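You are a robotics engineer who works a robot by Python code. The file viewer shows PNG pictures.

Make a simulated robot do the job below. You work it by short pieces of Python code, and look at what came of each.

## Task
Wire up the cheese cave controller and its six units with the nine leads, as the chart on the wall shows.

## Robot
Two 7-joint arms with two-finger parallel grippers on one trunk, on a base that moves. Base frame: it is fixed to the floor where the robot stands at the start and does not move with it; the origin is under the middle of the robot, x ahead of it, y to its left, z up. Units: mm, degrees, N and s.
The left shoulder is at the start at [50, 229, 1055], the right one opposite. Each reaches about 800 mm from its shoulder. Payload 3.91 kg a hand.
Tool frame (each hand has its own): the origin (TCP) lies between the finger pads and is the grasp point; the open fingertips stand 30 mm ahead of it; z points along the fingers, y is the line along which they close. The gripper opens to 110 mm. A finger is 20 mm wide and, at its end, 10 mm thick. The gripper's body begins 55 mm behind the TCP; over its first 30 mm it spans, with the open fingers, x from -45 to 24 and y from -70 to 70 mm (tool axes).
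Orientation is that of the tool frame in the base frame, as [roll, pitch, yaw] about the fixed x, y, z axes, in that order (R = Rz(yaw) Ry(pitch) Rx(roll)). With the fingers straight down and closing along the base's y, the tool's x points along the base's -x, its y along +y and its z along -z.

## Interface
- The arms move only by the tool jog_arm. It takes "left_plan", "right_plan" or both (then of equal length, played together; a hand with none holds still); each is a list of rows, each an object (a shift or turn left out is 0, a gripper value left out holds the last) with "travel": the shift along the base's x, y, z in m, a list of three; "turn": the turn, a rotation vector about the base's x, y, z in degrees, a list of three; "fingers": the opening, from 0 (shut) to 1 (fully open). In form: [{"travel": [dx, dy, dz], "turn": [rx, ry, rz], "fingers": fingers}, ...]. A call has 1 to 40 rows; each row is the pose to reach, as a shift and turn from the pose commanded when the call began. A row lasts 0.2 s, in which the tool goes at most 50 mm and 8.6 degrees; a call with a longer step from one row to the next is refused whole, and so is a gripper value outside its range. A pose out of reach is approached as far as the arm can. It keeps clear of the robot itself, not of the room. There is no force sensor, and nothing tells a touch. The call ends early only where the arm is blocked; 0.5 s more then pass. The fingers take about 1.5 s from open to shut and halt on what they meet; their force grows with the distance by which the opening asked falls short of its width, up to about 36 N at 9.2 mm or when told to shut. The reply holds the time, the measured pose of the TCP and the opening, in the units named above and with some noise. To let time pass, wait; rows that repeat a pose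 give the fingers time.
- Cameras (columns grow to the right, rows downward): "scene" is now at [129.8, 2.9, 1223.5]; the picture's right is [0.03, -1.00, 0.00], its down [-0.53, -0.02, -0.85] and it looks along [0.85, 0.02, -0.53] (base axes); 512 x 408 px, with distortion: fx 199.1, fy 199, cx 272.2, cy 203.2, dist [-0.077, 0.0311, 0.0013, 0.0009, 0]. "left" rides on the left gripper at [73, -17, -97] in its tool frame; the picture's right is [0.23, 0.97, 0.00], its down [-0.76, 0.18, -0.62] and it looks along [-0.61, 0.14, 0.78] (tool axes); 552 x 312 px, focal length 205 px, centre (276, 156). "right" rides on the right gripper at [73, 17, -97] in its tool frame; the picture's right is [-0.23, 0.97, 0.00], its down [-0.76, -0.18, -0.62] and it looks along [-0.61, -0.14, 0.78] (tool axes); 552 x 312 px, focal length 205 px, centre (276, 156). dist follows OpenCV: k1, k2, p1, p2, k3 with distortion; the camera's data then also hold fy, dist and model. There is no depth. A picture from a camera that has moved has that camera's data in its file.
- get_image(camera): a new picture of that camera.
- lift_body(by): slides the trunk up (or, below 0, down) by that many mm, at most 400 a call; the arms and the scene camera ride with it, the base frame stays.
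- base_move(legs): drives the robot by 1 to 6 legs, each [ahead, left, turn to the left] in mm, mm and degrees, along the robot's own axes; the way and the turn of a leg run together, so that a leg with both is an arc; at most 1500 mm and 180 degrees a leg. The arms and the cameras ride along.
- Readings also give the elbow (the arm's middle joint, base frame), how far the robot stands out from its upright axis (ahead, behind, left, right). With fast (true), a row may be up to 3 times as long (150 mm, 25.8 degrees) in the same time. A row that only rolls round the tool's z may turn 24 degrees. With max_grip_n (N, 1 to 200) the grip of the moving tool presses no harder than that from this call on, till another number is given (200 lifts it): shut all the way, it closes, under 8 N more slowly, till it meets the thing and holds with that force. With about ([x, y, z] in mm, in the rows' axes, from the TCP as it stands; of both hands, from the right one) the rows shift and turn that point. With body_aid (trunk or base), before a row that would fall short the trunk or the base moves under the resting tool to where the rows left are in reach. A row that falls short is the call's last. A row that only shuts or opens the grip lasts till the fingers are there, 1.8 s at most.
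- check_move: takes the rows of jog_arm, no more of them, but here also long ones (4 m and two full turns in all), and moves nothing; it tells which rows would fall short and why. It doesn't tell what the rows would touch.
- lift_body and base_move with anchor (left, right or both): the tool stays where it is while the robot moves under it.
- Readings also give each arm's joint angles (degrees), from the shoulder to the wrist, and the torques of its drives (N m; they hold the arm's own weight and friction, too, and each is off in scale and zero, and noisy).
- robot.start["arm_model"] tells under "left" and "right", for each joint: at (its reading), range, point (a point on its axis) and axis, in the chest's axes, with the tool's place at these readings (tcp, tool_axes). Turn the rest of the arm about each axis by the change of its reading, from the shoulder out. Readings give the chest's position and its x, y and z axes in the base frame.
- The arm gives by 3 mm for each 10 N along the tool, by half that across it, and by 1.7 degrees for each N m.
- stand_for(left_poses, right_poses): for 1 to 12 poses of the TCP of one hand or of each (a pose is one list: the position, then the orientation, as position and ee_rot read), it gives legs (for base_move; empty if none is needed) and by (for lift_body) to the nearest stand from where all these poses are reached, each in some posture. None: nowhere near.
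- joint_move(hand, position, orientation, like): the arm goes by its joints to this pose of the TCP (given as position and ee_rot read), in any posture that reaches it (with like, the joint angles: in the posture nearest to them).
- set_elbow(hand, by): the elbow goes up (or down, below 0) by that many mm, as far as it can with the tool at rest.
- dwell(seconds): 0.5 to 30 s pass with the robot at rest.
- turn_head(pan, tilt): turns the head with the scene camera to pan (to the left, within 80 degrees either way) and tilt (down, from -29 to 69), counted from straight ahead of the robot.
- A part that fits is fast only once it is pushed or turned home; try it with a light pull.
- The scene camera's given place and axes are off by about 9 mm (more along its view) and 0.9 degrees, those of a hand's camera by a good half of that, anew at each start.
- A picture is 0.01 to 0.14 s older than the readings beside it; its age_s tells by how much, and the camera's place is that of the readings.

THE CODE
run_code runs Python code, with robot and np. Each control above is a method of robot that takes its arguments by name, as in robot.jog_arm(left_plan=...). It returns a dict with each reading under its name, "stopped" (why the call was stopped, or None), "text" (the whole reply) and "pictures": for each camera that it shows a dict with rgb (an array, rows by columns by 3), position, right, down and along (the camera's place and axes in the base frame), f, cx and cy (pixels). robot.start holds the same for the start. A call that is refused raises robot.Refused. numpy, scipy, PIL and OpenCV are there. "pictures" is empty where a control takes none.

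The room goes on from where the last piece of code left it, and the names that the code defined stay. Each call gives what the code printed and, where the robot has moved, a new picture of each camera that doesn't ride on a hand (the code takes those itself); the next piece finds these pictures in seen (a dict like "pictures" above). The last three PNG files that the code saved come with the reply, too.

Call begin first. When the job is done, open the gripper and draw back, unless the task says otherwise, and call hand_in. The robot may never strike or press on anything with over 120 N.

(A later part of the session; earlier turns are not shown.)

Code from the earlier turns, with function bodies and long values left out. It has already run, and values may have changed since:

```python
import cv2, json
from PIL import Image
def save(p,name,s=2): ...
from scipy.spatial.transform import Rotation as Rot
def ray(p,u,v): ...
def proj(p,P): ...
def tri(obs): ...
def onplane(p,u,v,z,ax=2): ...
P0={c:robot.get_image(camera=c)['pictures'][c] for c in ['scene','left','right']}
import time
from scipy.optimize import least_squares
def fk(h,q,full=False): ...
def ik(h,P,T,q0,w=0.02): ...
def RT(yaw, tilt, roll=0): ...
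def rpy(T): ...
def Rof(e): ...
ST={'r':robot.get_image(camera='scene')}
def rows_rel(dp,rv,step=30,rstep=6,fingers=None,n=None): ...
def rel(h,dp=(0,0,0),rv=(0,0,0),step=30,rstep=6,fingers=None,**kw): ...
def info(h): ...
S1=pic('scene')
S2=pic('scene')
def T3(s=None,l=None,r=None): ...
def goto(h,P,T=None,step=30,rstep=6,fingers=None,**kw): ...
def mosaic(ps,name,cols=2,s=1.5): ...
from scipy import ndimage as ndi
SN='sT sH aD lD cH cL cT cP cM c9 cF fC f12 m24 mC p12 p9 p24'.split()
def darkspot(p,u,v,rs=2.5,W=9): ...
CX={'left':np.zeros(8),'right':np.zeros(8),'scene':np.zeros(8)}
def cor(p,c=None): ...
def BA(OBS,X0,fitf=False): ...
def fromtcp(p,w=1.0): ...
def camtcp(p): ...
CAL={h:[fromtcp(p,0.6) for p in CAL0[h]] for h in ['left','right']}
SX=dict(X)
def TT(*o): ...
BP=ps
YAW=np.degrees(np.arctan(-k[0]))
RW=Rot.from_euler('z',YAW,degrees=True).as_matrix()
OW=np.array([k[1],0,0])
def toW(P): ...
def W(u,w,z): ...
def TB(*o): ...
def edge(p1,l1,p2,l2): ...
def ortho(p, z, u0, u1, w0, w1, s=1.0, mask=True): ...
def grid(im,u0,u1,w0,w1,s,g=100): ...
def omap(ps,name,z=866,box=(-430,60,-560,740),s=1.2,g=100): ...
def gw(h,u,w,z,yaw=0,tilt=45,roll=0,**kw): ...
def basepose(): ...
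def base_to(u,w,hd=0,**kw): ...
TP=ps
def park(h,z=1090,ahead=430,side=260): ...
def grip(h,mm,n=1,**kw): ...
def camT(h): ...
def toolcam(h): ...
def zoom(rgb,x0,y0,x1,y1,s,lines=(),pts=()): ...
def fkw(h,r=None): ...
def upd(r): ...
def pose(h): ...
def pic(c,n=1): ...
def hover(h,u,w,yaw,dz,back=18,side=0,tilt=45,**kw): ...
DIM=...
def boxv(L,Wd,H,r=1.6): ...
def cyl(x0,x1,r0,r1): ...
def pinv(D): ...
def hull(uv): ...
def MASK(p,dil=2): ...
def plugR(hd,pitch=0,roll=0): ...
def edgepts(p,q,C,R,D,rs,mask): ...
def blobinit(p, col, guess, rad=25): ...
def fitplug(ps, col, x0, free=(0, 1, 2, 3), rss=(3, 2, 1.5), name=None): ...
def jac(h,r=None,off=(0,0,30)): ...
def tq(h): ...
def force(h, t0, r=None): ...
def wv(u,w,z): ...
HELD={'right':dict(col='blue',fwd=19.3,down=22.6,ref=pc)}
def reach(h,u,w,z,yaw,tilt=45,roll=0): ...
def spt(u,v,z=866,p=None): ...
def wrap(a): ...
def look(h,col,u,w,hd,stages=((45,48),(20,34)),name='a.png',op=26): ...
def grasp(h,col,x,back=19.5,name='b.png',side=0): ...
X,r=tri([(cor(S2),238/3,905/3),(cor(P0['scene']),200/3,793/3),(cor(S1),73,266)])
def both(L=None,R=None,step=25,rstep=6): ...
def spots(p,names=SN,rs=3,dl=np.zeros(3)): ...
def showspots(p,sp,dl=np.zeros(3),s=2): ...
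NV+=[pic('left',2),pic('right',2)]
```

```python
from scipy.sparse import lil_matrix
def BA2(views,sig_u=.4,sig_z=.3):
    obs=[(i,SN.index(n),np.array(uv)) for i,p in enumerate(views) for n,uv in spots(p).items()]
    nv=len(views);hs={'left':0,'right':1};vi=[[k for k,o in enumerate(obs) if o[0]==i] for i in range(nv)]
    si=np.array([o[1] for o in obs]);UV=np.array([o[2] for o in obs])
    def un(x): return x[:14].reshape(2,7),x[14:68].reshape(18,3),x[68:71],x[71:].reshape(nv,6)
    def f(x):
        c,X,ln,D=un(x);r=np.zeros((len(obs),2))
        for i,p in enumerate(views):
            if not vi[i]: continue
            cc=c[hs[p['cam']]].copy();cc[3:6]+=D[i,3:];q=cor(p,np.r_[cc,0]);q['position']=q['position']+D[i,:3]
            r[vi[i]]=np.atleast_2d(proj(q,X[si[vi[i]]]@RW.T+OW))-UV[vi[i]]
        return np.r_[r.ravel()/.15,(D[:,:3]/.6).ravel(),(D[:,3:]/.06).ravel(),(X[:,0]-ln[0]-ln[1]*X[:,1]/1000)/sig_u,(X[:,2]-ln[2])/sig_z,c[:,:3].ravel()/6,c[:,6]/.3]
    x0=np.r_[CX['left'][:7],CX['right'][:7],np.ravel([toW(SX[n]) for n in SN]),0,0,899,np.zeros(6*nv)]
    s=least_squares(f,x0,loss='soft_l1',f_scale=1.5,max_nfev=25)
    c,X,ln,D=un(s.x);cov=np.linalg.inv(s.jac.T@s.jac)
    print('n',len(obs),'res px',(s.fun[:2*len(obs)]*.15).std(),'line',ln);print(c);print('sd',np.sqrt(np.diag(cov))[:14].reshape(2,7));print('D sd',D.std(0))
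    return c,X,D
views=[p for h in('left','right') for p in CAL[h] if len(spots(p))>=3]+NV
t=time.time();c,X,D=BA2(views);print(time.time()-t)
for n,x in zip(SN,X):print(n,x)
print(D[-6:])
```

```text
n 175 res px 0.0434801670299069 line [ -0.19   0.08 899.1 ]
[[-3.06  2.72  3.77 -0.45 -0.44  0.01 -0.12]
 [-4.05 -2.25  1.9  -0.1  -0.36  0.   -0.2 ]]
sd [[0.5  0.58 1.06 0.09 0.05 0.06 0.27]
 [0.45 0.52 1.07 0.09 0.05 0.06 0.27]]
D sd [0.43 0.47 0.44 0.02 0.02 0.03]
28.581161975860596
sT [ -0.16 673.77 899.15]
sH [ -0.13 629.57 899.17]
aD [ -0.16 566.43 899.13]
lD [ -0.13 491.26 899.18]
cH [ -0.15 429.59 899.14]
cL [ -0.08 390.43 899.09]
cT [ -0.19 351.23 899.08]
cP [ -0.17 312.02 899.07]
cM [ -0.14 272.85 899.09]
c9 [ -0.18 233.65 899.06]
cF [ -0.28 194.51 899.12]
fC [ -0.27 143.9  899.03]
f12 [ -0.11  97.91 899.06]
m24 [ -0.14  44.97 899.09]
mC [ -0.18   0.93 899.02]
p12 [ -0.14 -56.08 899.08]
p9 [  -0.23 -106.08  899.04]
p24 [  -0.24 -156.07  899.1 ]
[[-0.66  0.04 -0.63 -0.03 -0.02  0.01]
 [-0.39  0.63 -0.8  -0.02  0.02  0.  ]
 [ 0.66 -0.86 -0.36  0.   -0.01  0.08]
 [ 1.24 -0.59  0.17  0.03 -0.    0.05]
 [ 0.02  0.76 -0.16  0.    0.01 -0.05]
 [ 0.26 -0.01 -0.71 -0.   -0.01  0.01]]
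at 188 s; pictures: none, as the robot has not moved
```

```python
CX['left']=np.r_[c[0],0];CX['right']=np.r_[c[1],0]
SW={n:np.array([-0.17,x[1],899.1]) for n,x in zip(SN,X)};SX={n:W(*SW[n]) for n in SN}
for h in ['left','right']: print(h,camT(h)[0])
def localize(p,excl=(),verbose=False):
    # returns the picture with its pose shifted so that the sockets fit the map
    dl=np.zeros(3)
    for it,rs in enumerate((3,1.5)):
        sp={n:v for n,v in spots(p,[n for n in SN if n not in excl],rs,dl).items()};q=cor(p)
        if len(sp)==0: print('no sockets seen');return p,{},None
        f=lambda x: np.r_[np.ravel([proj(q,SX[n]+x)-uv for n,uv in sp.items()])/.1,x/1.0]
        s=least_squares(f,dl,loss='cauchy',f_scale=1.5);dl=s.x
    sd=np.sqrt(np.diag(np.linalg.inv(s.jac.T@s.jac)))
    if verbose: print('loc',list(sp),'shift',-dl@RW,'sd',sd,'res',(s.fun[:-3]*.1).std().round(2))
    p2=dict(p);p2['position']=p['position']-dl;p2['tcp']=p['tcp']-dl;p2['dl']=dl
    return p2,sp,sd
def handview(p,down,f0=10,f1=65,hw=15,s=8):
    # rectified view of the plane that lies 'down' below the TCP, in the hand's own level frame (fwd,left)
    T0=RT(0,45);q=toolcam(p['cam']);fs=f1-(np.arange(int((f1-f0)*s))+.5)/s;ls=hw-(np.arange(int(2*hw*s))+.5)/s
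    Fg,Lg=np.meshgrid(fs,ls,indexing='ij');P=np.stack([Fg,Lg,np.full_like(Fg,-down)],-1).reshape(-1,3)@T0
    uv=proj(q,P).reshape(*Fg.shape,2).astype(np.float32)
    return cv2.remap(p['rgb'],uv[...,0]-.5,uv[...,1]-.5,cv2.INTER_CUBIC),fs,ls
def hv_annot(p,down,marks=(),s=10):
    im,fs,ls=handview(p,down,s=s);im=im.copy()
    for f in range(15,65,5):
        y=int((65-f)*s);cv2.line(im,(0,y),(14,y),(0,255,0),1);cv2.putText(im,str(f),(16,y+4),0,.4,(0,255,0),1)
    for l in range(-10,11,5):
        x=int((15-l)*s);cv2.line(im,(x,0),(x,14),(0,255,0),1);cv2.putText(im,str(l),(x-6,26),0,.4,(0,255,0),1)
    for f,l in marks: cv2.drawMarker(im,(int((15-l)*s),int((65-f)*s)),(255,0,255),0,11,1)
    return im
def pinfind(p,down,f_tip,pw=3.5,span=(2,8)):
    im,fs,ls=handview(p,down);im=im.astype(float)
    rows=(fs<f_tip-span[0])&(fs>f_tip-span[1]);prof=im[rows].mean(0)
    sl=(ls>pw/2+2.5)&(ls<pw/2+5);sr=(ls<-pw/2-2.5)&(ls>-pw/2-5)
    bg=prof[sl].mean(0)+(prof[sr].mean(0)-prof[sl].mean(0))*((ls[sl].mean()-ls)/(ls[sl].mean()-ls[sr].mean()))[:,None]
    d=np.abs(im[rows]-bg).sum(2).mean(0);d[abs(ls)>pw/2+2.5]=0
    k=np.nonzero(d>.4*np.percentile(d[abs(ls)<pw/2],60))[0];l=(ls[k[0]]+ls[k[-1]])/2
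    cols=abs(ls-l)<pw*.3;side=(abs(ls-l)>pw/2+2)&(abs(ls-l)<pw/2+4)
    e=np.abs(im[:,cols]-im[:,side].mean(1,keepdims=True)).sum(2).mean(1)
    ref=np.median(e[(fs<f_tip-1.5)&(fs>f_tip-4)]);j=np.nonzero((e>.45*ref)&(fs<f_tip+3))[0][0]
    return fs[j],l,ls[k[0]]-ls[k[-1]]
ims=[]
for h,p in (('left',NV[4]),('right',NV[5])):
    H=HELD[h];
    for pp in (H['ref'],p):
        r=pinfind(pp,H['down'],H['fwd']+27);print(h,r);ims.append(hv_annot(pp,H['down'],[r[:2]]))
    localize(p,verbose=True)
mosaic(ims,'a.png',4,1)
```

```text
left [ 69.22 -19.42 -95.97]
right [ 74.15  13.11 -94.54]
left (np.float64(47.4375), np.float64(0.5), np.float64(4.625))
left (np.float64(47.0625), np.float64(0.375), np.float64(3.625))
loc ['sT', 'sH', 'aD', 'lD', 'cH'] shift [ 0.11  0.82 -0.16] sd [0.1  0.08 0.11] res 0.1
right (np.float64(46.9375), np.float64(-0.25), np.float64(4.375))
right (np.float64(46.0625), np.float64(-0.25), np.float64(3.625))
loc ['aD', 'lD', 'cH', 'cL', 'cT', 'cP', 'cM', 'c9'] shift [ 0.24 -0.01 -0.72] sd [0.05 0.03 0.05] res 0.05
at 188 s; pictures: a.png
```

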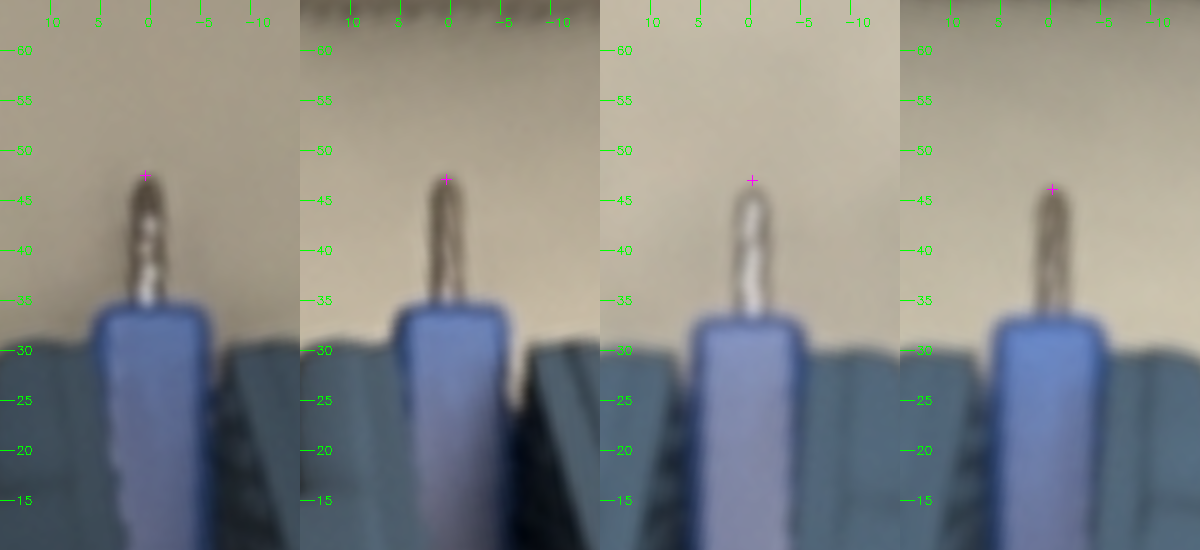

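```python
HELD['left']['tip']=np.array([47.1,0.4,-23.1]);HELD['right']['tip']=np.array([46.1,-0.25,-22.6])
T45=RT(0,45)
def tipW(h,p): return toW(p['tcp']+p['T']@(T45.T@HELD[h]['tip']))
def where(h,sock,n=1,excl=None,verbose=False):
    p=pic(h,n);ex=list(USED)+([sock] if excl is None and (tipW(h,p)[0]>-9) else [])
    p2,sp,sd=localize(p,ex,verbose);return tipW(h,p2)-SW[sock],p2
USED=[]
def servo(h,sock,gap,off=(0,0),tol=.3,n=6):
    for k in range(n):
        e,p=where(h,sock);e=e-[-gap,off[0],off[1]]
        a=Rot.from_matrix(RT(YAW,45)@p['T'].T).as_rotvec(degrees=True)
        if abs(e[1])<tol and abs(e[2])<tol and abs(e[0])<.8 and np.linalg.norm(a)<.4: break
        rel(h,-(RW@e)*(1 if np.linalg.norm(e)>1.5 else .8),a if np.linalg.norm(a)>.3 else (0,0,0),step=12,about=list(p['T']@(T45.T@HELD[h]['tip'])))
    else: e,p=where(h,sock);e=e-[-gap,off[0],off[1]]
    print('servo',sock,'err',e,'moves',k);return p
def closeup(p,sock,s=8):
    q=cor(p);u,v=proj(q,SX[sock]);u,v=int(u),int(v)
    return zoom(p['rgb'],u-30,v-25,u+30,v+45,s)
p1=servo('right','cT',12);p2=servo('right','cT',3)
mosaic([closeup(p1,'cT'),closeup(p2,'cT')],'a.png',2,1);save(p2,'b.png')
```

```text
servo cT err [ 0.07 -0.21 -0.01] moves 4
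servo cT err [0.58 0.69 0.59] moves 5
at 194 s; pictures: scene, a.png, b.png
```

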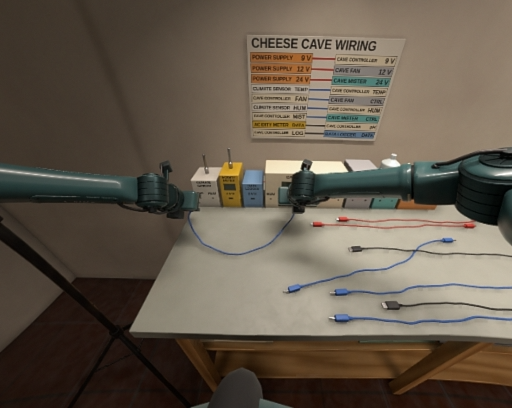

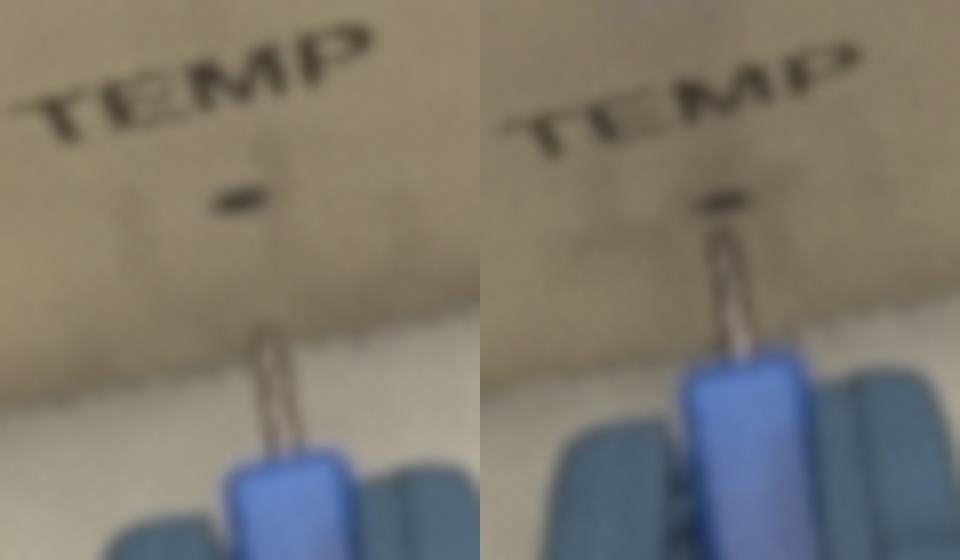

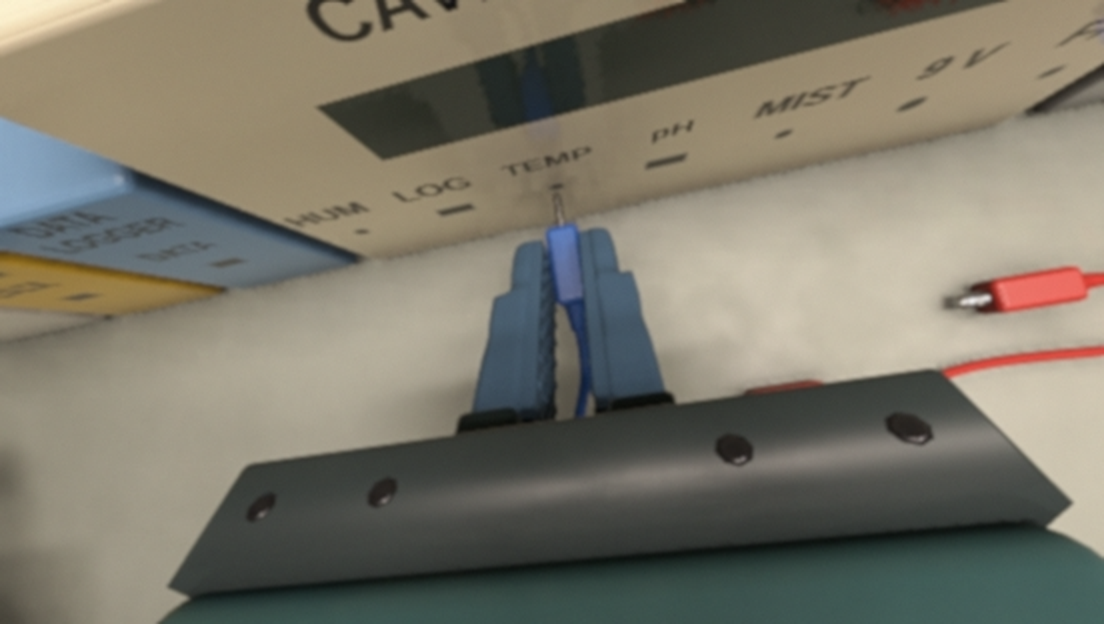

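```python
for k in range(3): print('rest',where('right','cT')[0])
for k in range(3):
    upd(robot.dwell(seconds=.5));print('dwell',where('right','cT')[0],ST['r']['t'])
for k in range(6):
    rel('right',[0,0,0]);a=where('right','cT')[0];b=where('right','cT')[0];upd(robot.dwell(seconds=.5));print('zero move',a,b,where('right','cT')[0],ST['r']['t'])
```

```text
rest [-2.42  0.69  0.59]
rest [-2.43  0.71  0.61]
rest [-2.42  0.69  0.6 ]
dwell [-2.56  0.78  0.26] 194.4
dwell [-2.58  0.78  0.2 ] 194.9
dwell [-2.55  0.73  0.26] 195.4
zero move [-2.56  0.74  0.28] [-2.54  0.73  0.22] [-2.54  0.72  0.23] 196.2
zero move [-2.56  0.73  0.24] [-2.55  0.72  0.24] [-2.53  0.72  0.21] 197.0
zero move [-2.55  0.75  0.24] [-2.56  0.74  0.26] [-2.55  0.74  0.26] 197.8
zero move [-2.55  0.74  0.25] [-2.55  0.73  0.23] [-2.56  0.74  0.25] 198.6
zero move [-2.56  0.75  0.25] [-2.56  0.73  0.24] [-2.54  0.71  0.24] 199.4
zero move [-2.54  0.75  0.24] [-2.55  0.74  0.23] [-2.56  0.75  0.25] 200.2
at 200 s; pictures: scene
```

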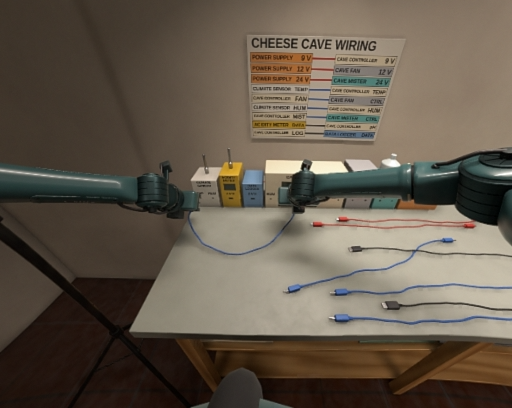

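```python
def nudge(h,d,rv=(0,0,0),hold=2,**kw):
    rows=rows_rel(RW@np.array(d,float),rv,step=12);rows+=[rows[-1]]*hold
    return upd(robot.jog_arm(**{h+'_plan':rows},**kw))
e0=where('right','cT')[0]
for d in [(0,-.3,0),(0,-.3,0),(0,-.3,0),(0,-.3,0),(0,.3,0),(0,.3,0),(0,0,-.3),(0,0,-.3),(0,0,.3),(-1,0,0),(-1,0,0),(1,0,0),(1,0,0)]:
    nudge('right',d);e=where('right','cT')[0];print(d,e-e0,e,ST['r']['t']);e0=e
```

```text
(0, -0.3, 0) [-0.05 -0.83 -0.1 ] [-2.62 -0.07  0.16] 200.9
(0, -0.3, 0) [ 0.01 -0.1   0.07] [-2.61 -0.18  0.24] 201.6
(0, -0.3, 0) [ 0.03 -1.01 -0.14] [-2.58 -1.18  0.1 ] 202.3
(0, -0.3, 0) [ 0.02 -0.07  0.06] [-2.56 -1.25  0.16] 203.0
(0, 0.3, 0) [ 1.38 -0.27 -0.01] [-1.18 -1.52  0.15] 203.7
(0, 0.3, 0) [-1.45  1.08 -0.15] [-2.63 -0.44 -0.  ] 204.4
(0, 0, -0.3) [ 0.08 -0.05  0.11] [-2.55 -0.49  0.1 ] 205.1
(0, 0, -0.3) [ 0.23  0.1  -0.89] [-2.32 -0.39 -0.79] 205.8
(0, 0, 0.3) [-0.06  0.19 -0.05] [-2.38 -0.2  -0.84] 206.5
(-1, 0, 0) [-1.13  0.13 -0.17] [-3.52 -0.07 -1.01] 207.2
(-1, 0, 0) [-0.77 -0.17  0.93] [-4.29 -0.24 -0.08] 207.9
(1, 0, 0) [ 1.03 -0.07  0.18] [-3.26 -0.31  0.1 ] 208.6
(1, 0, 0) [ 1.01 -0.07 -0.15] [-2.25 -0.37 -0.06] 209.3
at 209 s; pictures: scene
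```

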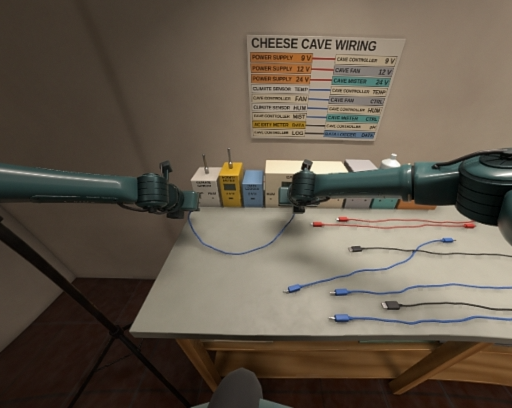

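```python
T0={'right':tq('right')}
for k in range(8):
    nudge('right',(1,0,0));e,p=where('right','cT');F=force('right',T0['right']);print(k,e,F)
    if F[0]<-5: break
mosaic([closeup(p,'cT')],'a.png',1,1)
```

```text
0 [-1.15 -0.39 -0.16] [-0.3  -0.05  0.14]
1 [-0.19 -0.17 -0.23] [-0.41  0.07  0.16]
2 [ 0.77 -0.2  -0.28] [-0.79 -0.1   0.44]
3 [ 1.12 -0.07 -0.02] [-2.12 -0.12  0.6 ]
4 [2.9  0.05 0.85] [-2.64 -0.32  2.31]
5 [3.22 0.07 0.86] [-2.41 -0.04  2.35]
6 [4.1  0.01 0.82] [-4.82 -0.66  4.46]
7 [4.52 0.19 0.82] [-5.29 -0.49  3.04]
at 215 s; pictures: scene, a.png
```

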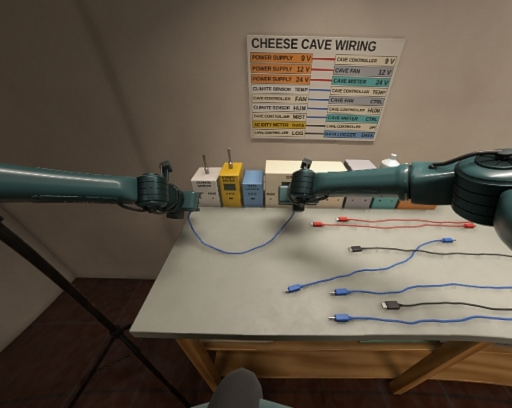

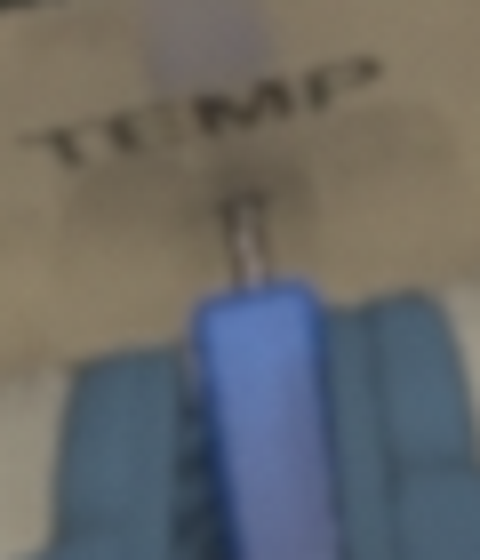

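```python
for k in range(16):
    nudge('right',(1,np.clip(F[1]*.12,-.5,.5),np.clip(F[2]*.15,-.7,.7)));e,p=where('right','cT');F=force('right',T0['right']);print(k,e,F)
    if F[0]<-16: break
mosaic([closeup(p,'cT'),hv_annot(p,22.6)[:560]],'a.png',1,1) if 0 else None
Image.fromarray(np.hstack([closeup(p,'cT')[:550],hv_annot(p,22.6)[:550]])).save('a.png')
```

```text
0 [4.65 0.01 0.83] [-5.53  0.36  3.09]
1 [6.78 0.19 0.81] [-4.4  -0.15  1.55]
2 [7.01 0.13 0.82] [-5.24  0.23  1.79]
3 [7.69 0.14 0.78] [-6.1  -0.63  1.72]
4 [7.89 0.15 0.89] [-7.12 -0.02  1.96]
5 [8.47 0.07 0.82] [-8.58 -0.61  0.56]
6 [8.62 0.11 0.8 ] [-9.33 -0.82  0.54]
7 [9.27 0.03 0.89] [-10.8   -0.96   0.43]
8 [9.42 0.   0.83] [-12.03  -0.09   0.7 ]
9 [9.86 0.08 0.85] [-13.62  -0.17   1.22]
10 [12.14  0.03  0.71] [-10.68  -0.57   0.93]
11 [12.72  0.03  0.75] [-11.25   0.04  -0.02]
12 [13.82  0.06  0.64] [-11.65   0.25   0.65]
13 [13.73  0.03  0.66] [-13.82  -0.08   0.79]
14 [13.83  0.02  0.61] [-15.64  -0.29  -0.38]
15 [13.92 -0.08  0.72] [-18.37  -0.76   1.3 ]
at 226 s; pictures: scene, a.png
```

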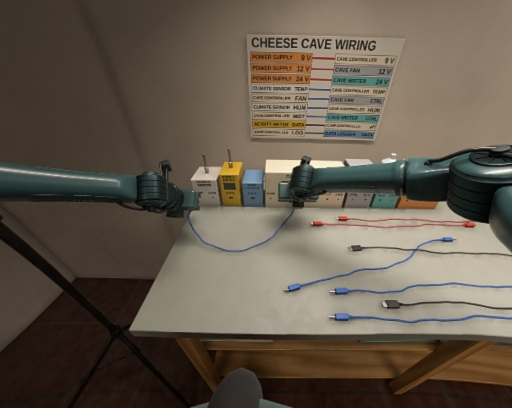

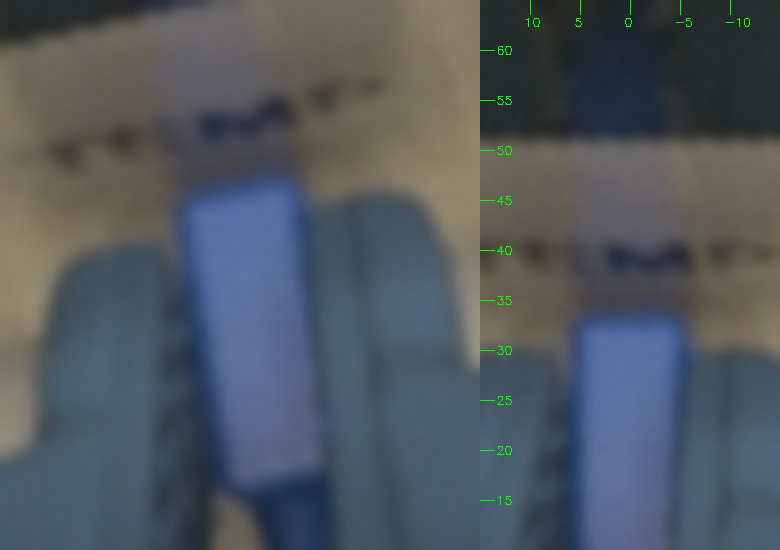

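```python
def unload(h,sock,target=0,n=8):
    for k in range(n):
        F=force(h,T0[h]);d=np.array([F[0]-target,F[1],F[2]])
        if abs(d[0])<.7 and abs(d[1])<1 and abs(d[2])<1: break
        nudge(h,np.clip(d*[.36,.15,.2],-4,4))
    e,p=where(h,sock);print('target',target,'F',force(h,T0[h]),'e',e);return e,p
unload('right','cT',0);unload('right','cT',2.5);unload('right','cT',0)
```

```text
target 0 F [ 0.44  0.41 -0.73] e [13.79 -0.    0.95]
target 2.5 F [1.8  0.46 0.43] e [13.81  0.05  0.85]
target 0 F [-0.54  0.11  0.71] e [13.93 -0.05  0.86]
at 234 s; pictures: scene
```

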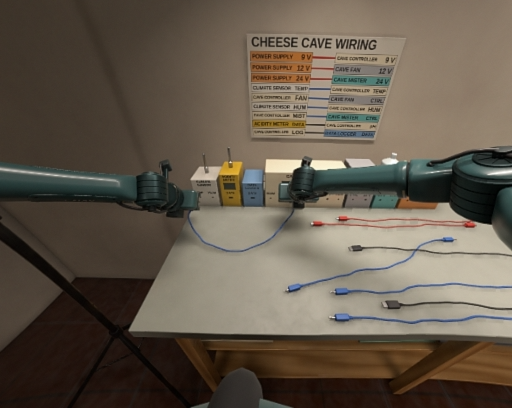

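```python
def release(h,sock):
    grip(h,DIM[HELD[h]['col']]['Wd']+9);USED.append(sock)
    rel(h,wv(-8,0,40),step=12);p=pic(h,2);HELD[h]=None;return p
def servo(h,sock,gap,off=(0,0),tol=.45,n=6):
    for k in range(n+1):
        e,p=where(h,sock);e=e-[-gap,off[0],off[1]]
        a=Rot.from_matrix(RT(YAW,45)@p['T'].T).as_rotvec(degrees=True)
        if k==n or(abs(e[1])<tol and abs(e[2])<tol and abs(e[0])<1.2 and np.linalg.norm(a)<.45): break
        nudge(h,-e*(1 if np.linalg.norm(e)>1.5 else .6),a if np.linalg.norm(a)>.3 else (0,0,0),about=list(p['T']@(T45.T@HELD[h]['tip'])))
    print('servo',sock,'err',e,'moves',k);return p
def push(h,sock,fmax=17,nmax=30,fstuck=6,step=1.3):
    D=DIM[HELD[h]['col']];F=force(h,T0[h]);hist=[]
    for k in range(nmax):
        nudge(h,(step,np.clip(F[1]*.1,-.5,.5),np.clip(F[2]*.13,-.7,.7)));e,p=where(h,sock);F=force(h,T0[h]);hist.append(np.r_[e,F])
        if e[0]<1.8 and F[0]<-fstuck: print('blocked at the mouth');break
        if F[0]<-fmax: break
    print(np.array(hist).round(1));return e,p
pr=release('right','cT')
gw('right',-90,380,1000)
servo('left','sT',12,(0,.4));p2=servo('left','sT',3,(0,.4));T0['left']=tq('left')
e,p=push('left','sT')
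Image.fromarray(np.hstack([closeup(pr,'cT')[:550],closeup(p2,'sT')[:550],closeup(p,'sT')[:550],hv_annot(p,23.1)[:550]])).save('a.png')
```

```text
servo sT err [-0.31 -0.17 -0.36] moves 1
servo sT err [-0.07  0.17 -0.03] moves 2
[[ -1.9   0.2  -0.    0.8   0.4  -0.3]
 [ -1.    0.1  -0.1   1.5   0.1  -1. ]
 [  0.    0.1  -0.    0.1   0.1  -0.1]
 [  0.9  -0.1   0.9  -1.3   0.5   0.6]
 [  2.9   0.1   0.9  -2.6   1.5   1.5]
 [  3.6   0.2   1.2  -3.6   2.6   0.9]
 [  4.    0.2   1.4  -5.6   2.9   1.4]
 [  5.7   0.3   1.6  -4.1   1.8   1.1]
 [  7.    0.1   1.3  -4.6   1.2   1.7]
 [  7.5   0.3   1.6  -7.6   1.3   1.9]
 [  7.9   0.1   1.   -7.5  -0.3   1.1]
 [  8.3   0.4   1.6 -10.7   1.    2.3]
 [  9.    0.3   1.6 -12.8   0.1   2.8]
 [  9.3   0.3   1.5 -15.   -0.    2. ]
 [ 12.4   0.3   1.4 -13.7  -0.2   1.9]
 [ 13.3   0.2   1.1 -13.6  -0.4   2.2]
 [ 13.5   0.    1.1 -15.1  -0.3   2.1]
 [ 13.5   0.1   1.1 -18.8  -0.1   2. ]]
at 252 s; pictures: scene, a.png
```

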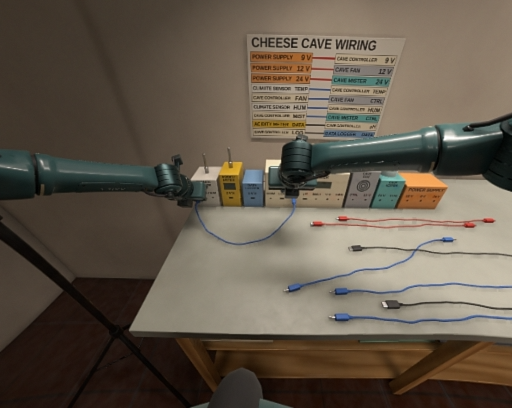

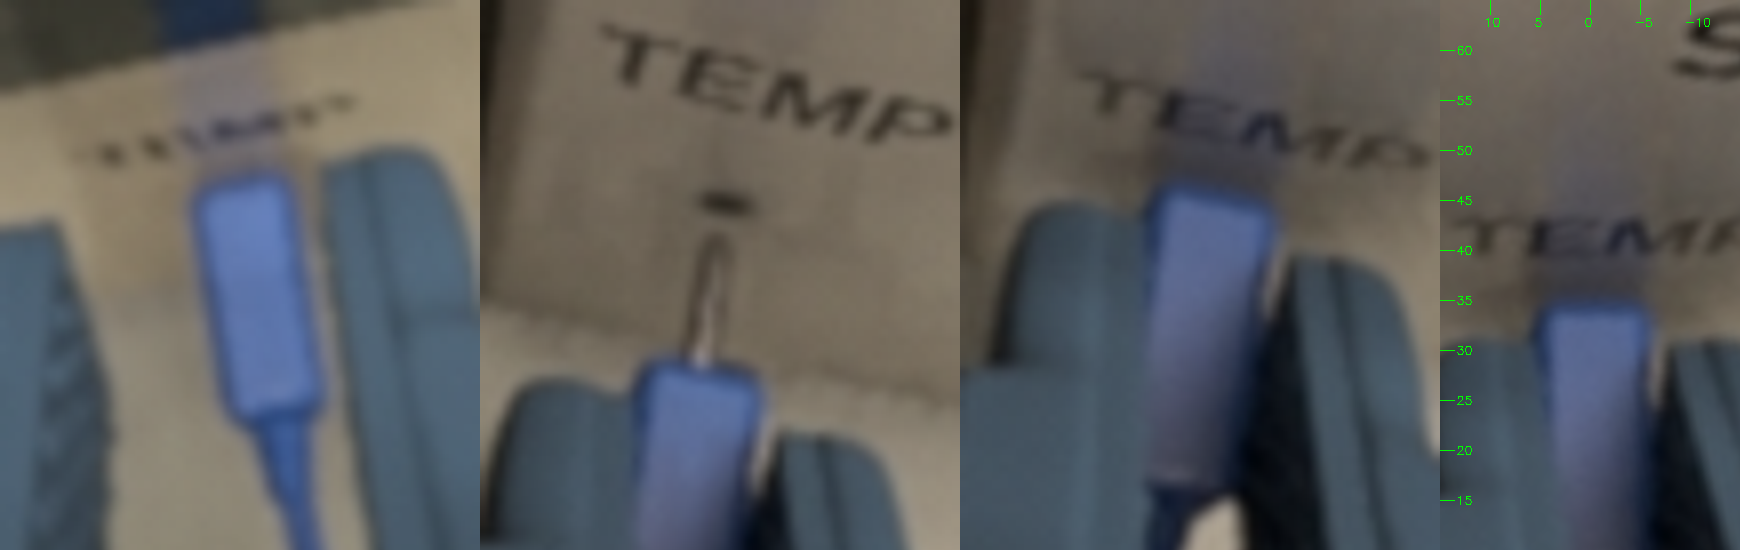

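```python
def finish(h,sock):
    e0,_=unload(h,sock,0);e1,_=unload(h,sock,2.5,4);unload(h,sock,0,4)
    if e0[0]-e1[0]>.8: print('plug moved under the pull; not released');return None
    return release(h,sock)
pr=finish('left','sT')
both((-130,640,1010),(-130,380,1010))
a,b=pic('left',2),pic('right',2);mosaic([a,b],'a.png',1,2)
```

```text
target 0 F [-0.63 -0.26 -0.74] e [13.62 -0.06  1.02]
target 2.5 F [ 3.19 -0.63 -0.77] e [13.51  0.2   1.52]
target 0 F [ 0.61 -0.36 -0.37] e [13.51  0.12  1.37]
at 263 s; pictures: scene, a.png
```

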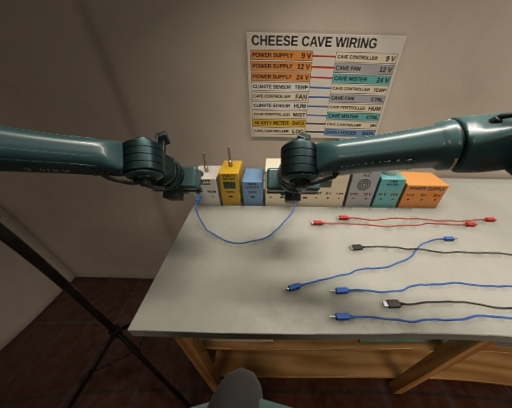

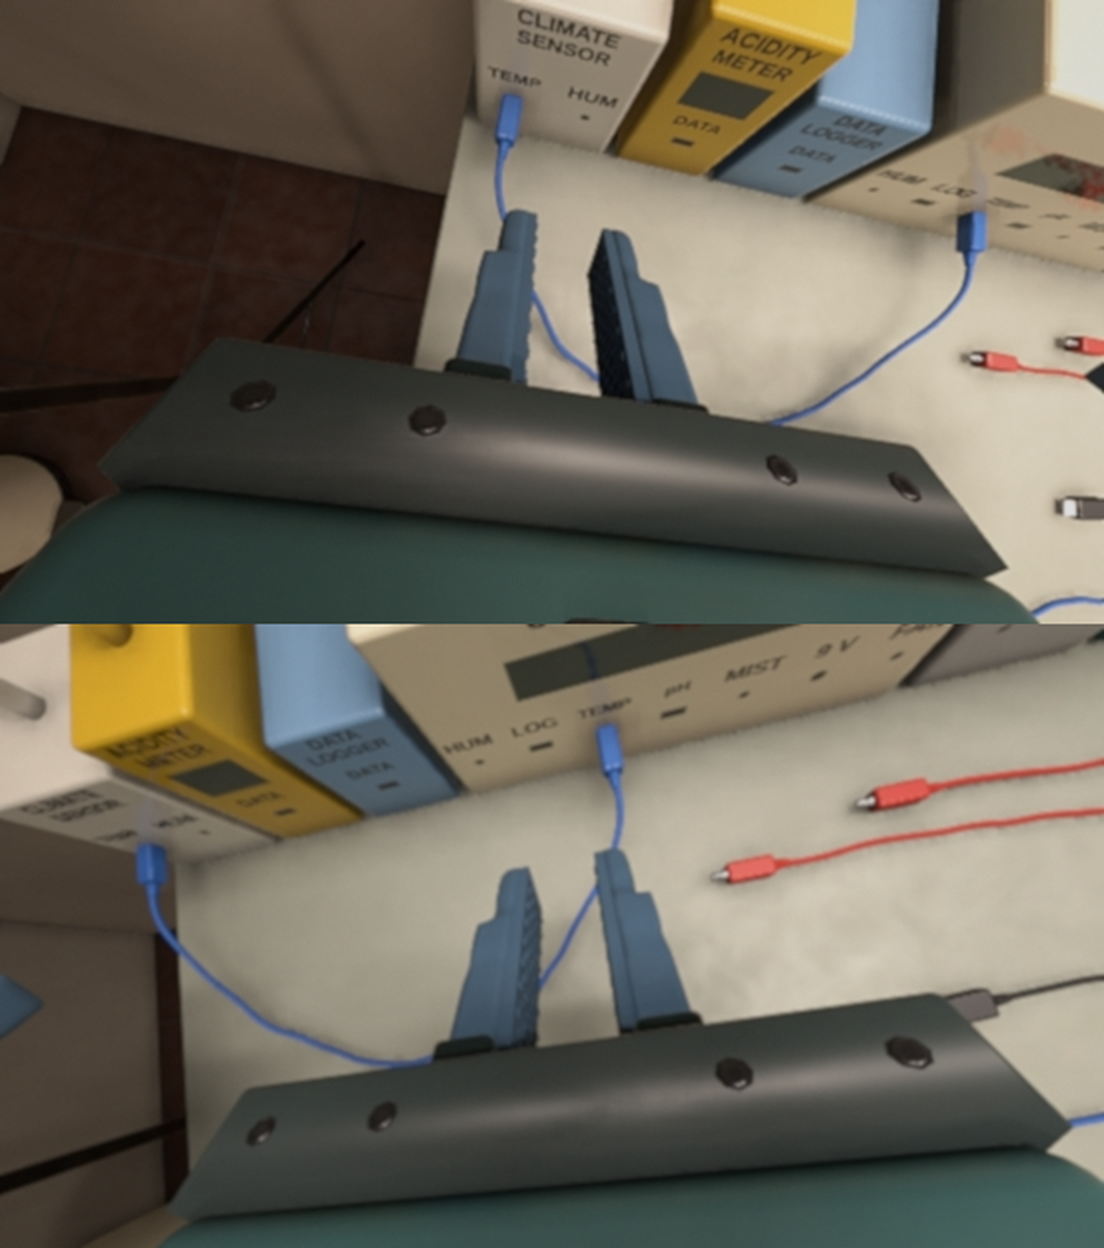

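```python
def zat(p,P,r=20,s=10):
    u,v=proj(cor(p),P).astype(int);return zoom(p['rgb'],u-r,v-r,u+r,v+r,s)
gw('right',-100,330,935,0,62);p=pic('right',6);US=p
ims=[zoom(TP[0]['rgb'],460,53,500,93,10),zoom(TP[1]['rgb'],420,113,460,153,10),zat(p,SX['cP']),zat(p,SX['cL']),
 zoom(TP[1]['rgb'],292,42,332,82,10),zoom(TP[1]['rgb'],397,0,437,40,10),zoom(BP[1]['rgb'],2,30,42,70,10),zoom(BP[2]['rgb'],48,32,88,72,10)]
mosaic(ims,'a.png',4,1);save(p,'b.png');gw('right',-130,380,1010)
```

```text
at 265 s; pictures: scene, a.png, b.png
```

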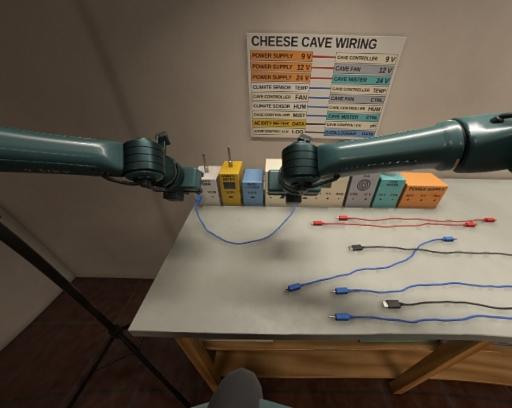

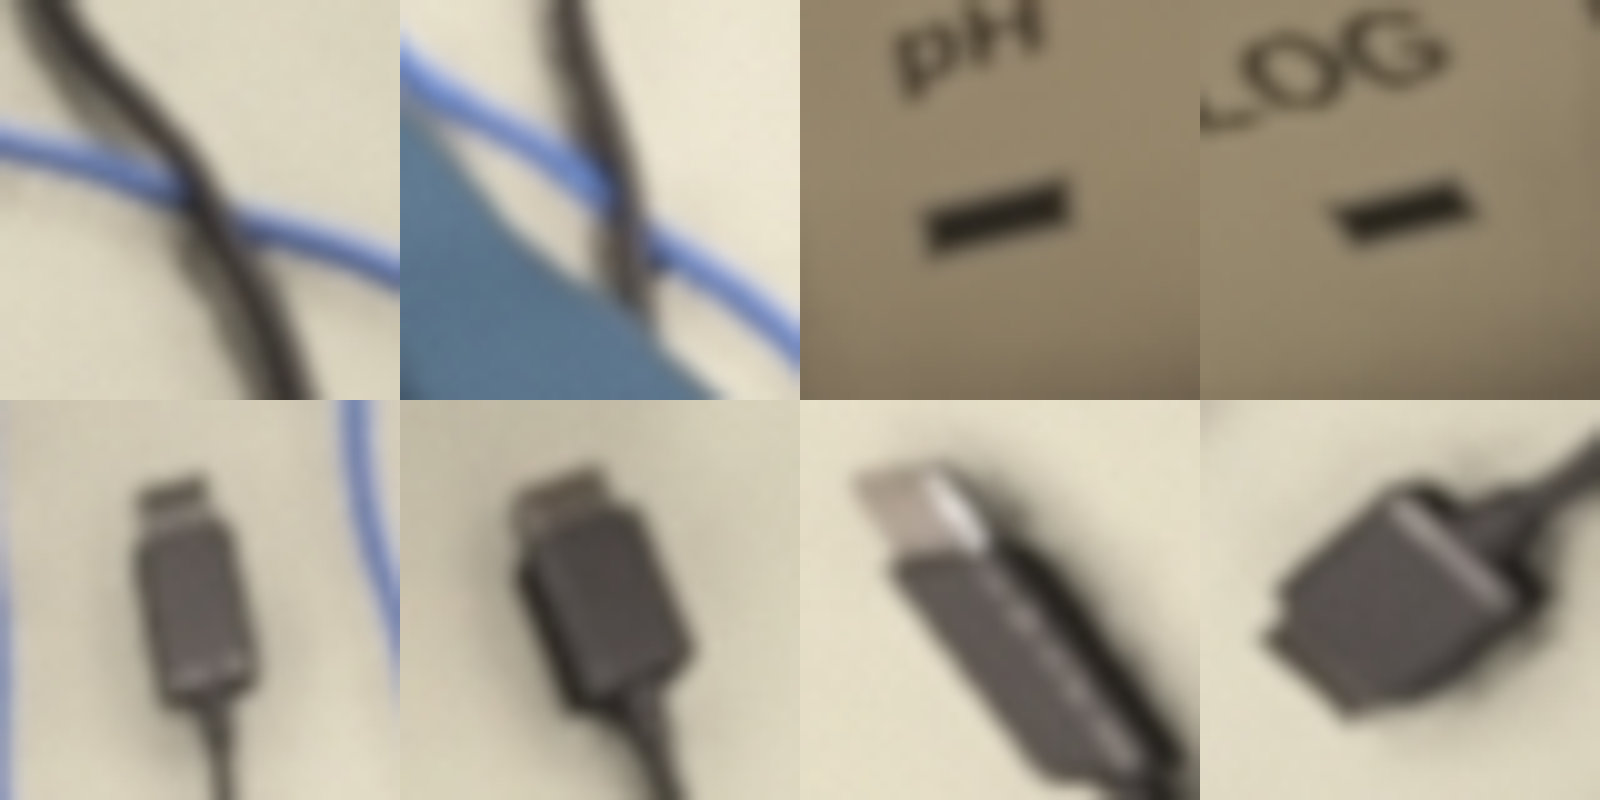

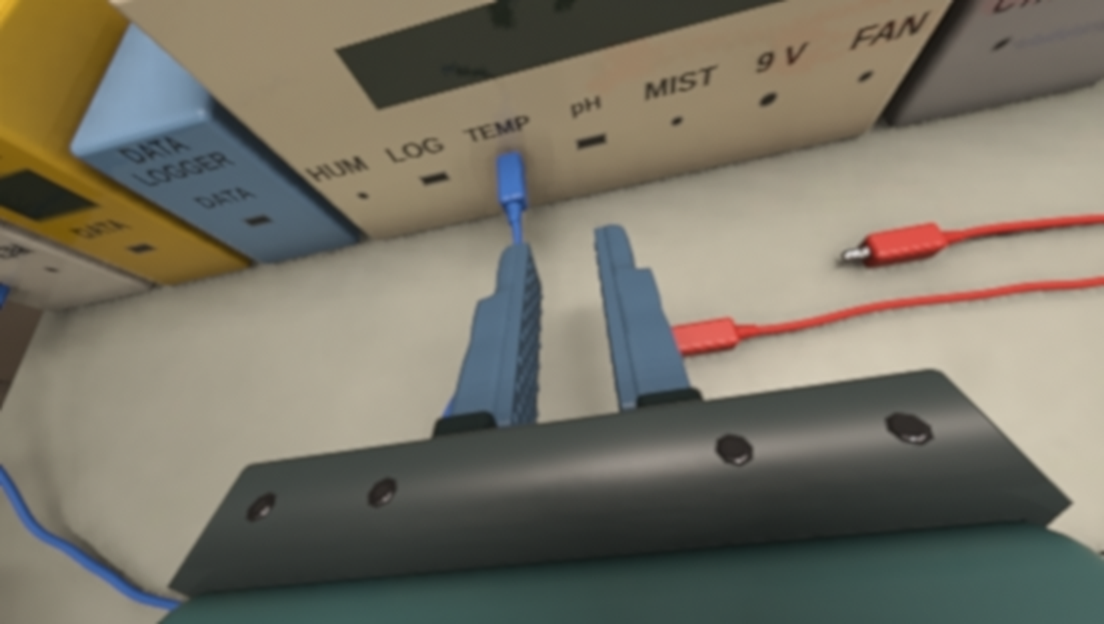

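```python
both((-250,660,1050),(-250,220,1050))
base_to(-700,-70)
grip('right',30)
reach('right',-217,-305,889,-90);reach('left',-193,167,889,90)
hover('right',-217,-323,-90,120,48)
ps=[]
for dz,back,side in [(70,60,0),(35,60,-50),(35,65,40),(25,45,0)]:
    hover('right',-217,-323,-90,dz,back,side);upd(robot.dwell(seconds=.5));ps.append(pic('right',2))
cc,an=blobinit(ps[-1],'black',(-217,-323,865));print(cc,an)
DIM['black'].update(L=30,Wd=17,H=10,pin=9,pw=13)
print(fitplug(ps,'black',[*cc,865,-90],free=(0,1,2,3,6,7,8),rss=(4,3,2,1.5),name='a.png'));PK=ps
```

```text
base [-698.04  -68.2  1142.7     0.7 ]
right ik [  99.   22. -125.   89.  -99.  100.  157.] 0.0 elbow [-351.39 -392.6  1175.34]
left ik [  97.   18. -123.   81. -100.  100.  151.] 0.0 elbow [-352.34  243.95 1166.34]
Traceback (most recent call last):
  File "code51", line 10, in <module>
    cc,an=blobinit(ps[-1],'black',(-217,-323,865));print(cc,an)
    ^^^^^
TypeError: cannot unpack non-iterable NoneType object
at 282 s; pictures: scene
```

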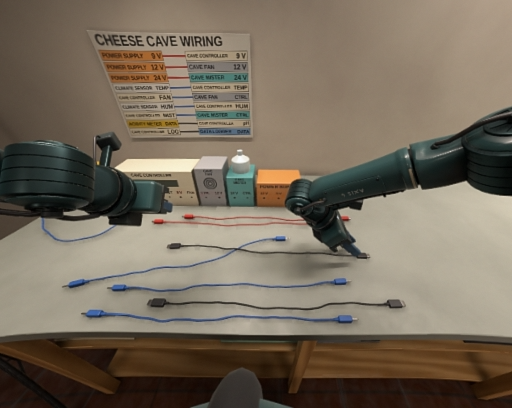

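```python
PK=ps
mosaic([zat(p,W(-217,-323,865),35,6) for p in ps],'a.png',4,1)
for p in ps:
    u,v=proj(cor(p),W(-217,-323,865)).astype(int);print(p['rgb'][v,u],p['rgb'][v-40,u])
```

```text
[130 120 114] [192 184 166]
[107 100  94] [191 184 166]
[106 100  94] [180 173 156]
[124 115 110] [188 180 162]
at 282 s; pictures: a.png
```

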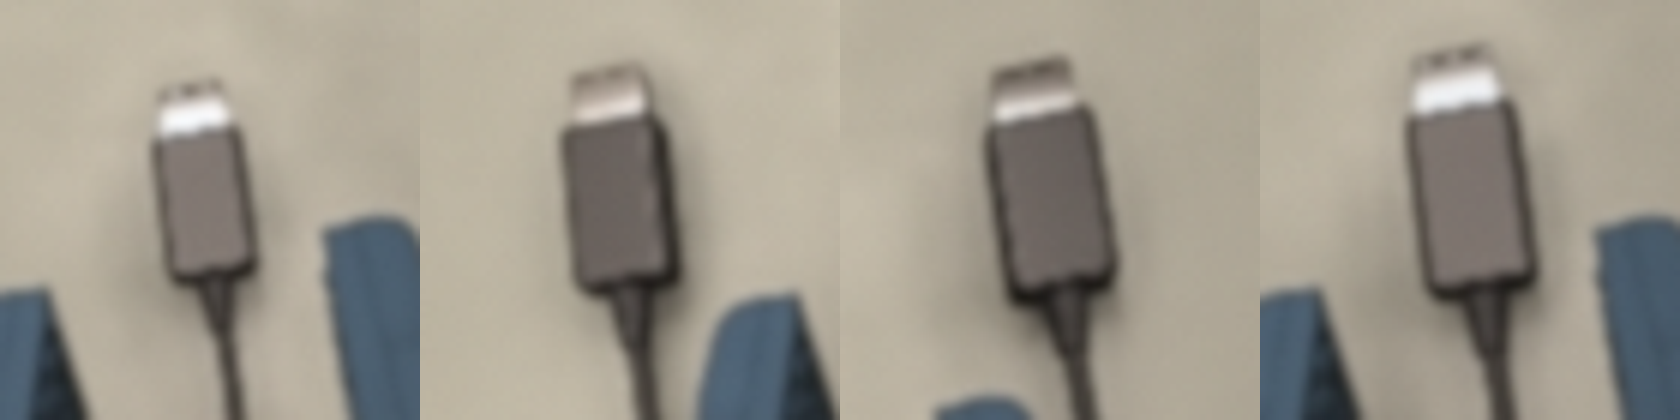

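```python
def blobinit(p,col,guess,rad=25):
    s=2;u,w,z=guess;box=(u-rad-20,u+rad+20,w-rad-20,w+rad+20);im,m=ortho(p,z,*box,s);im=im.astype(float)
    r,g,b=im[...,0],im[...,1],im[...,2]
    k={'blue':(b-r>30),'red':(r-g>50),'black':(g<0.76*np.percentile(g[m],70))&(b-r<12)&(r-b<28)&(r-g<25)}[col]&m
    k=ndi.binary_fill_holes(k);d=int((11.5 if col=='black' else 7.5)*s);k=cv2.morphologyEx(k.astype(np.uint8),cv2.MORPH_OPEN,cv2.getStructuringElement(cv2.MORPH_ELLIPSE,(d,d)))
    lab,n=ndi.label(k);best=None
    for i in range(1,n+1):
        yy,xx=np.nonzero(lab==i)
        if len(yy)<120*s*s: continue
        P=np.c_[box[1]-(yy+.5)/s,box[3]-(xx+.5)/s];c=P.mean(0);ev=np.linalg.eigh(np.cov(P.T))[1][:,1]
        dd=np.hypot(*(c-[u,w]))
        if dd<rad and(best is None or dd<best[0]): best=(dd,c,np.degrees(np.arctan2(ev[1],ev[0])))
    return best and best[1:]
import inspect
_edge0=edgepts
def edgepts(p,q,C,R,D,rs,mask):
    if D['pw']>D['ph']: D={**D,'pw':1.,'ph':1.,'pin':1.}
    return _edge0(p,q,C,R,D,rs,mask)
cc,an=blobinit(PK[-1],'black',(-217,-323,865));print(cc,an)
DIM['black'].update(L=29,Wd=17,H=10,pin=9,pw=13)
print(fitplug(PK,'black',[*cc,865,-90],free=(0,1,2,3,6,7,8),rss=(3,2,1.5),name='a.png'))
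```

```text
[-217.14 -321.16] 89.0665605207296
(array([-216.6 , -320.62,  867.8 ,  -91.9 ,    0.  ,    0.  ,   31.82,   16.03,    7.06]), [39, 54, 56, 60], np.float64(0.6394388101954857))
at 282 s; pictures: a.png
```

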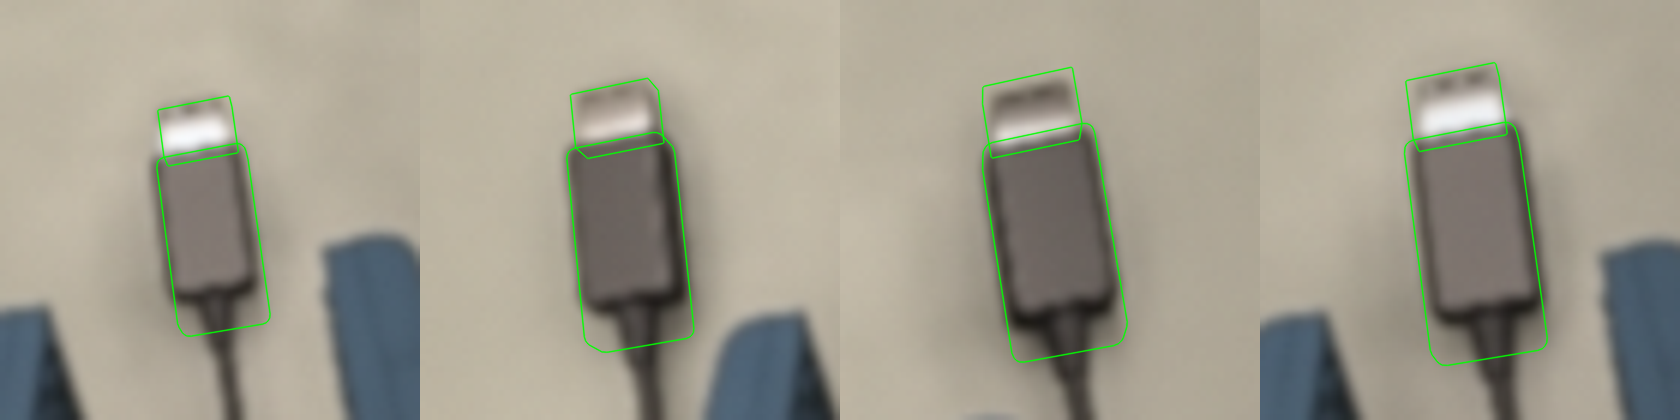

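```python
DIM['black'].update(L=27,Wd=16.5,H=9,pin=10,pw=12)
print(fitplug(PK,'black',[-217,-323.5,865.5,-90],free=(0,1,2,3,6,7,8),rss=(2,2,1.5),name='a.png'))
for p in PK: print(fitplug([p],'black',[-217,-323.5,865,-90],free=(0,1,3,6,7),rss=(2,2,1.5)))
```

```text
(array([-216.67, -323.24,  867.78,  -92.06,    0.  ,    0.  ,   26.51,   16.03,    7.25]), [36, 49, 53, 57], np.float64(0.6338531122456057))
(array([-215.53, -324.66,  865.  ,  -92.37,    0.  ,    0.  ,   26.43,   16.77,    9.  ]), [45], np.float64(0.11136120276016198))
(array([-215.61, -324.68,  865.  ,  -92.32,    0.  ,    0.  ,   26.49,   15.82,    9.  ]), [52], np.float64(0.10381332030555047))
(array([-216.94, -323.74,  865.  ,  -92.04,    0.  ,    0.  ,   25.82,   16.07,    9.  ]), [57], np.float64(0.07623845138277605))
(array([-217.23, -324.16,  865.  ,  -92.32,    0.  ,    0.  ,   26.14,   16.37,    9.  ]), [57], np.float64(0.08171279313913084))
at 282 s; pictures: a.png
```

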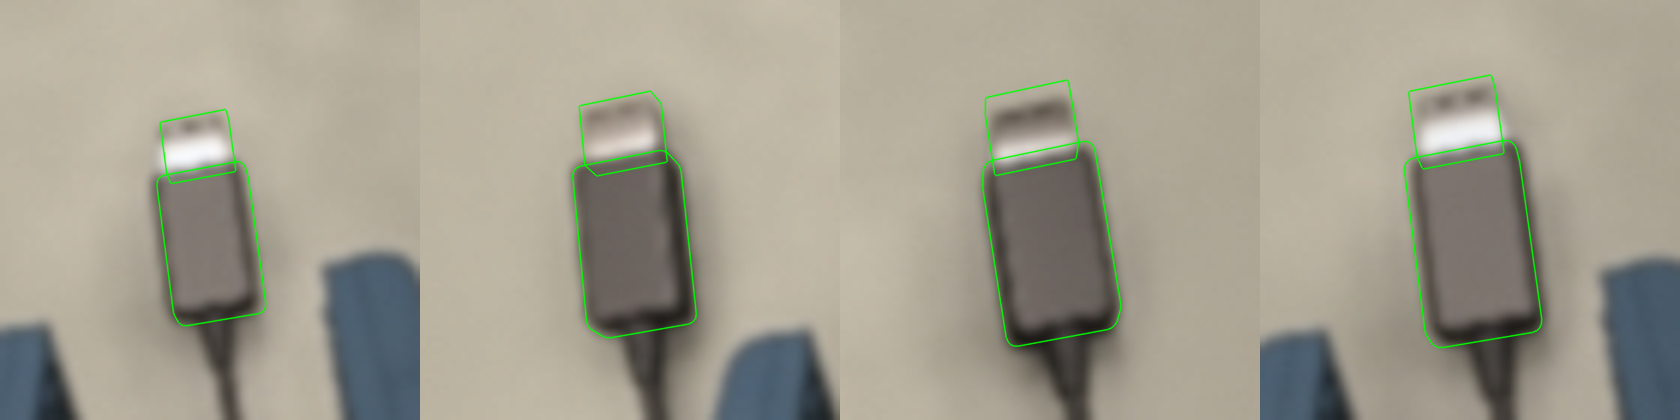

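```python
DIM['black'].update(L=26.2,Wd=16.2,H=8.4,pin=9.5,pw=12,ph=4.5)
xr=look('right','black',-217,-324,-92,stages=((20,34),),op=30)
grasp('right','black',xr)
gw('right',-190,-250,935,-40,step=15)
hover('left',-193,186,90,120,48)
xl=look('left','black',-193,186,92,op=30,name='c.png')
```

```text
[-217.75 -321.52  864.7   -92.62] [44] 0.28
touch at 887.9 F [ 1.66 -0.15  1.23] steps 5
plug from TCP (fwd,left,up) [ 17.85   1.93 -23.5 ] hd 0.0
opening 15.7 F [ 0.5  -0.28 -0.  ] z 887.8
plug not found
at 296 s; pictures: scene, a.png, b.png, c.png
```

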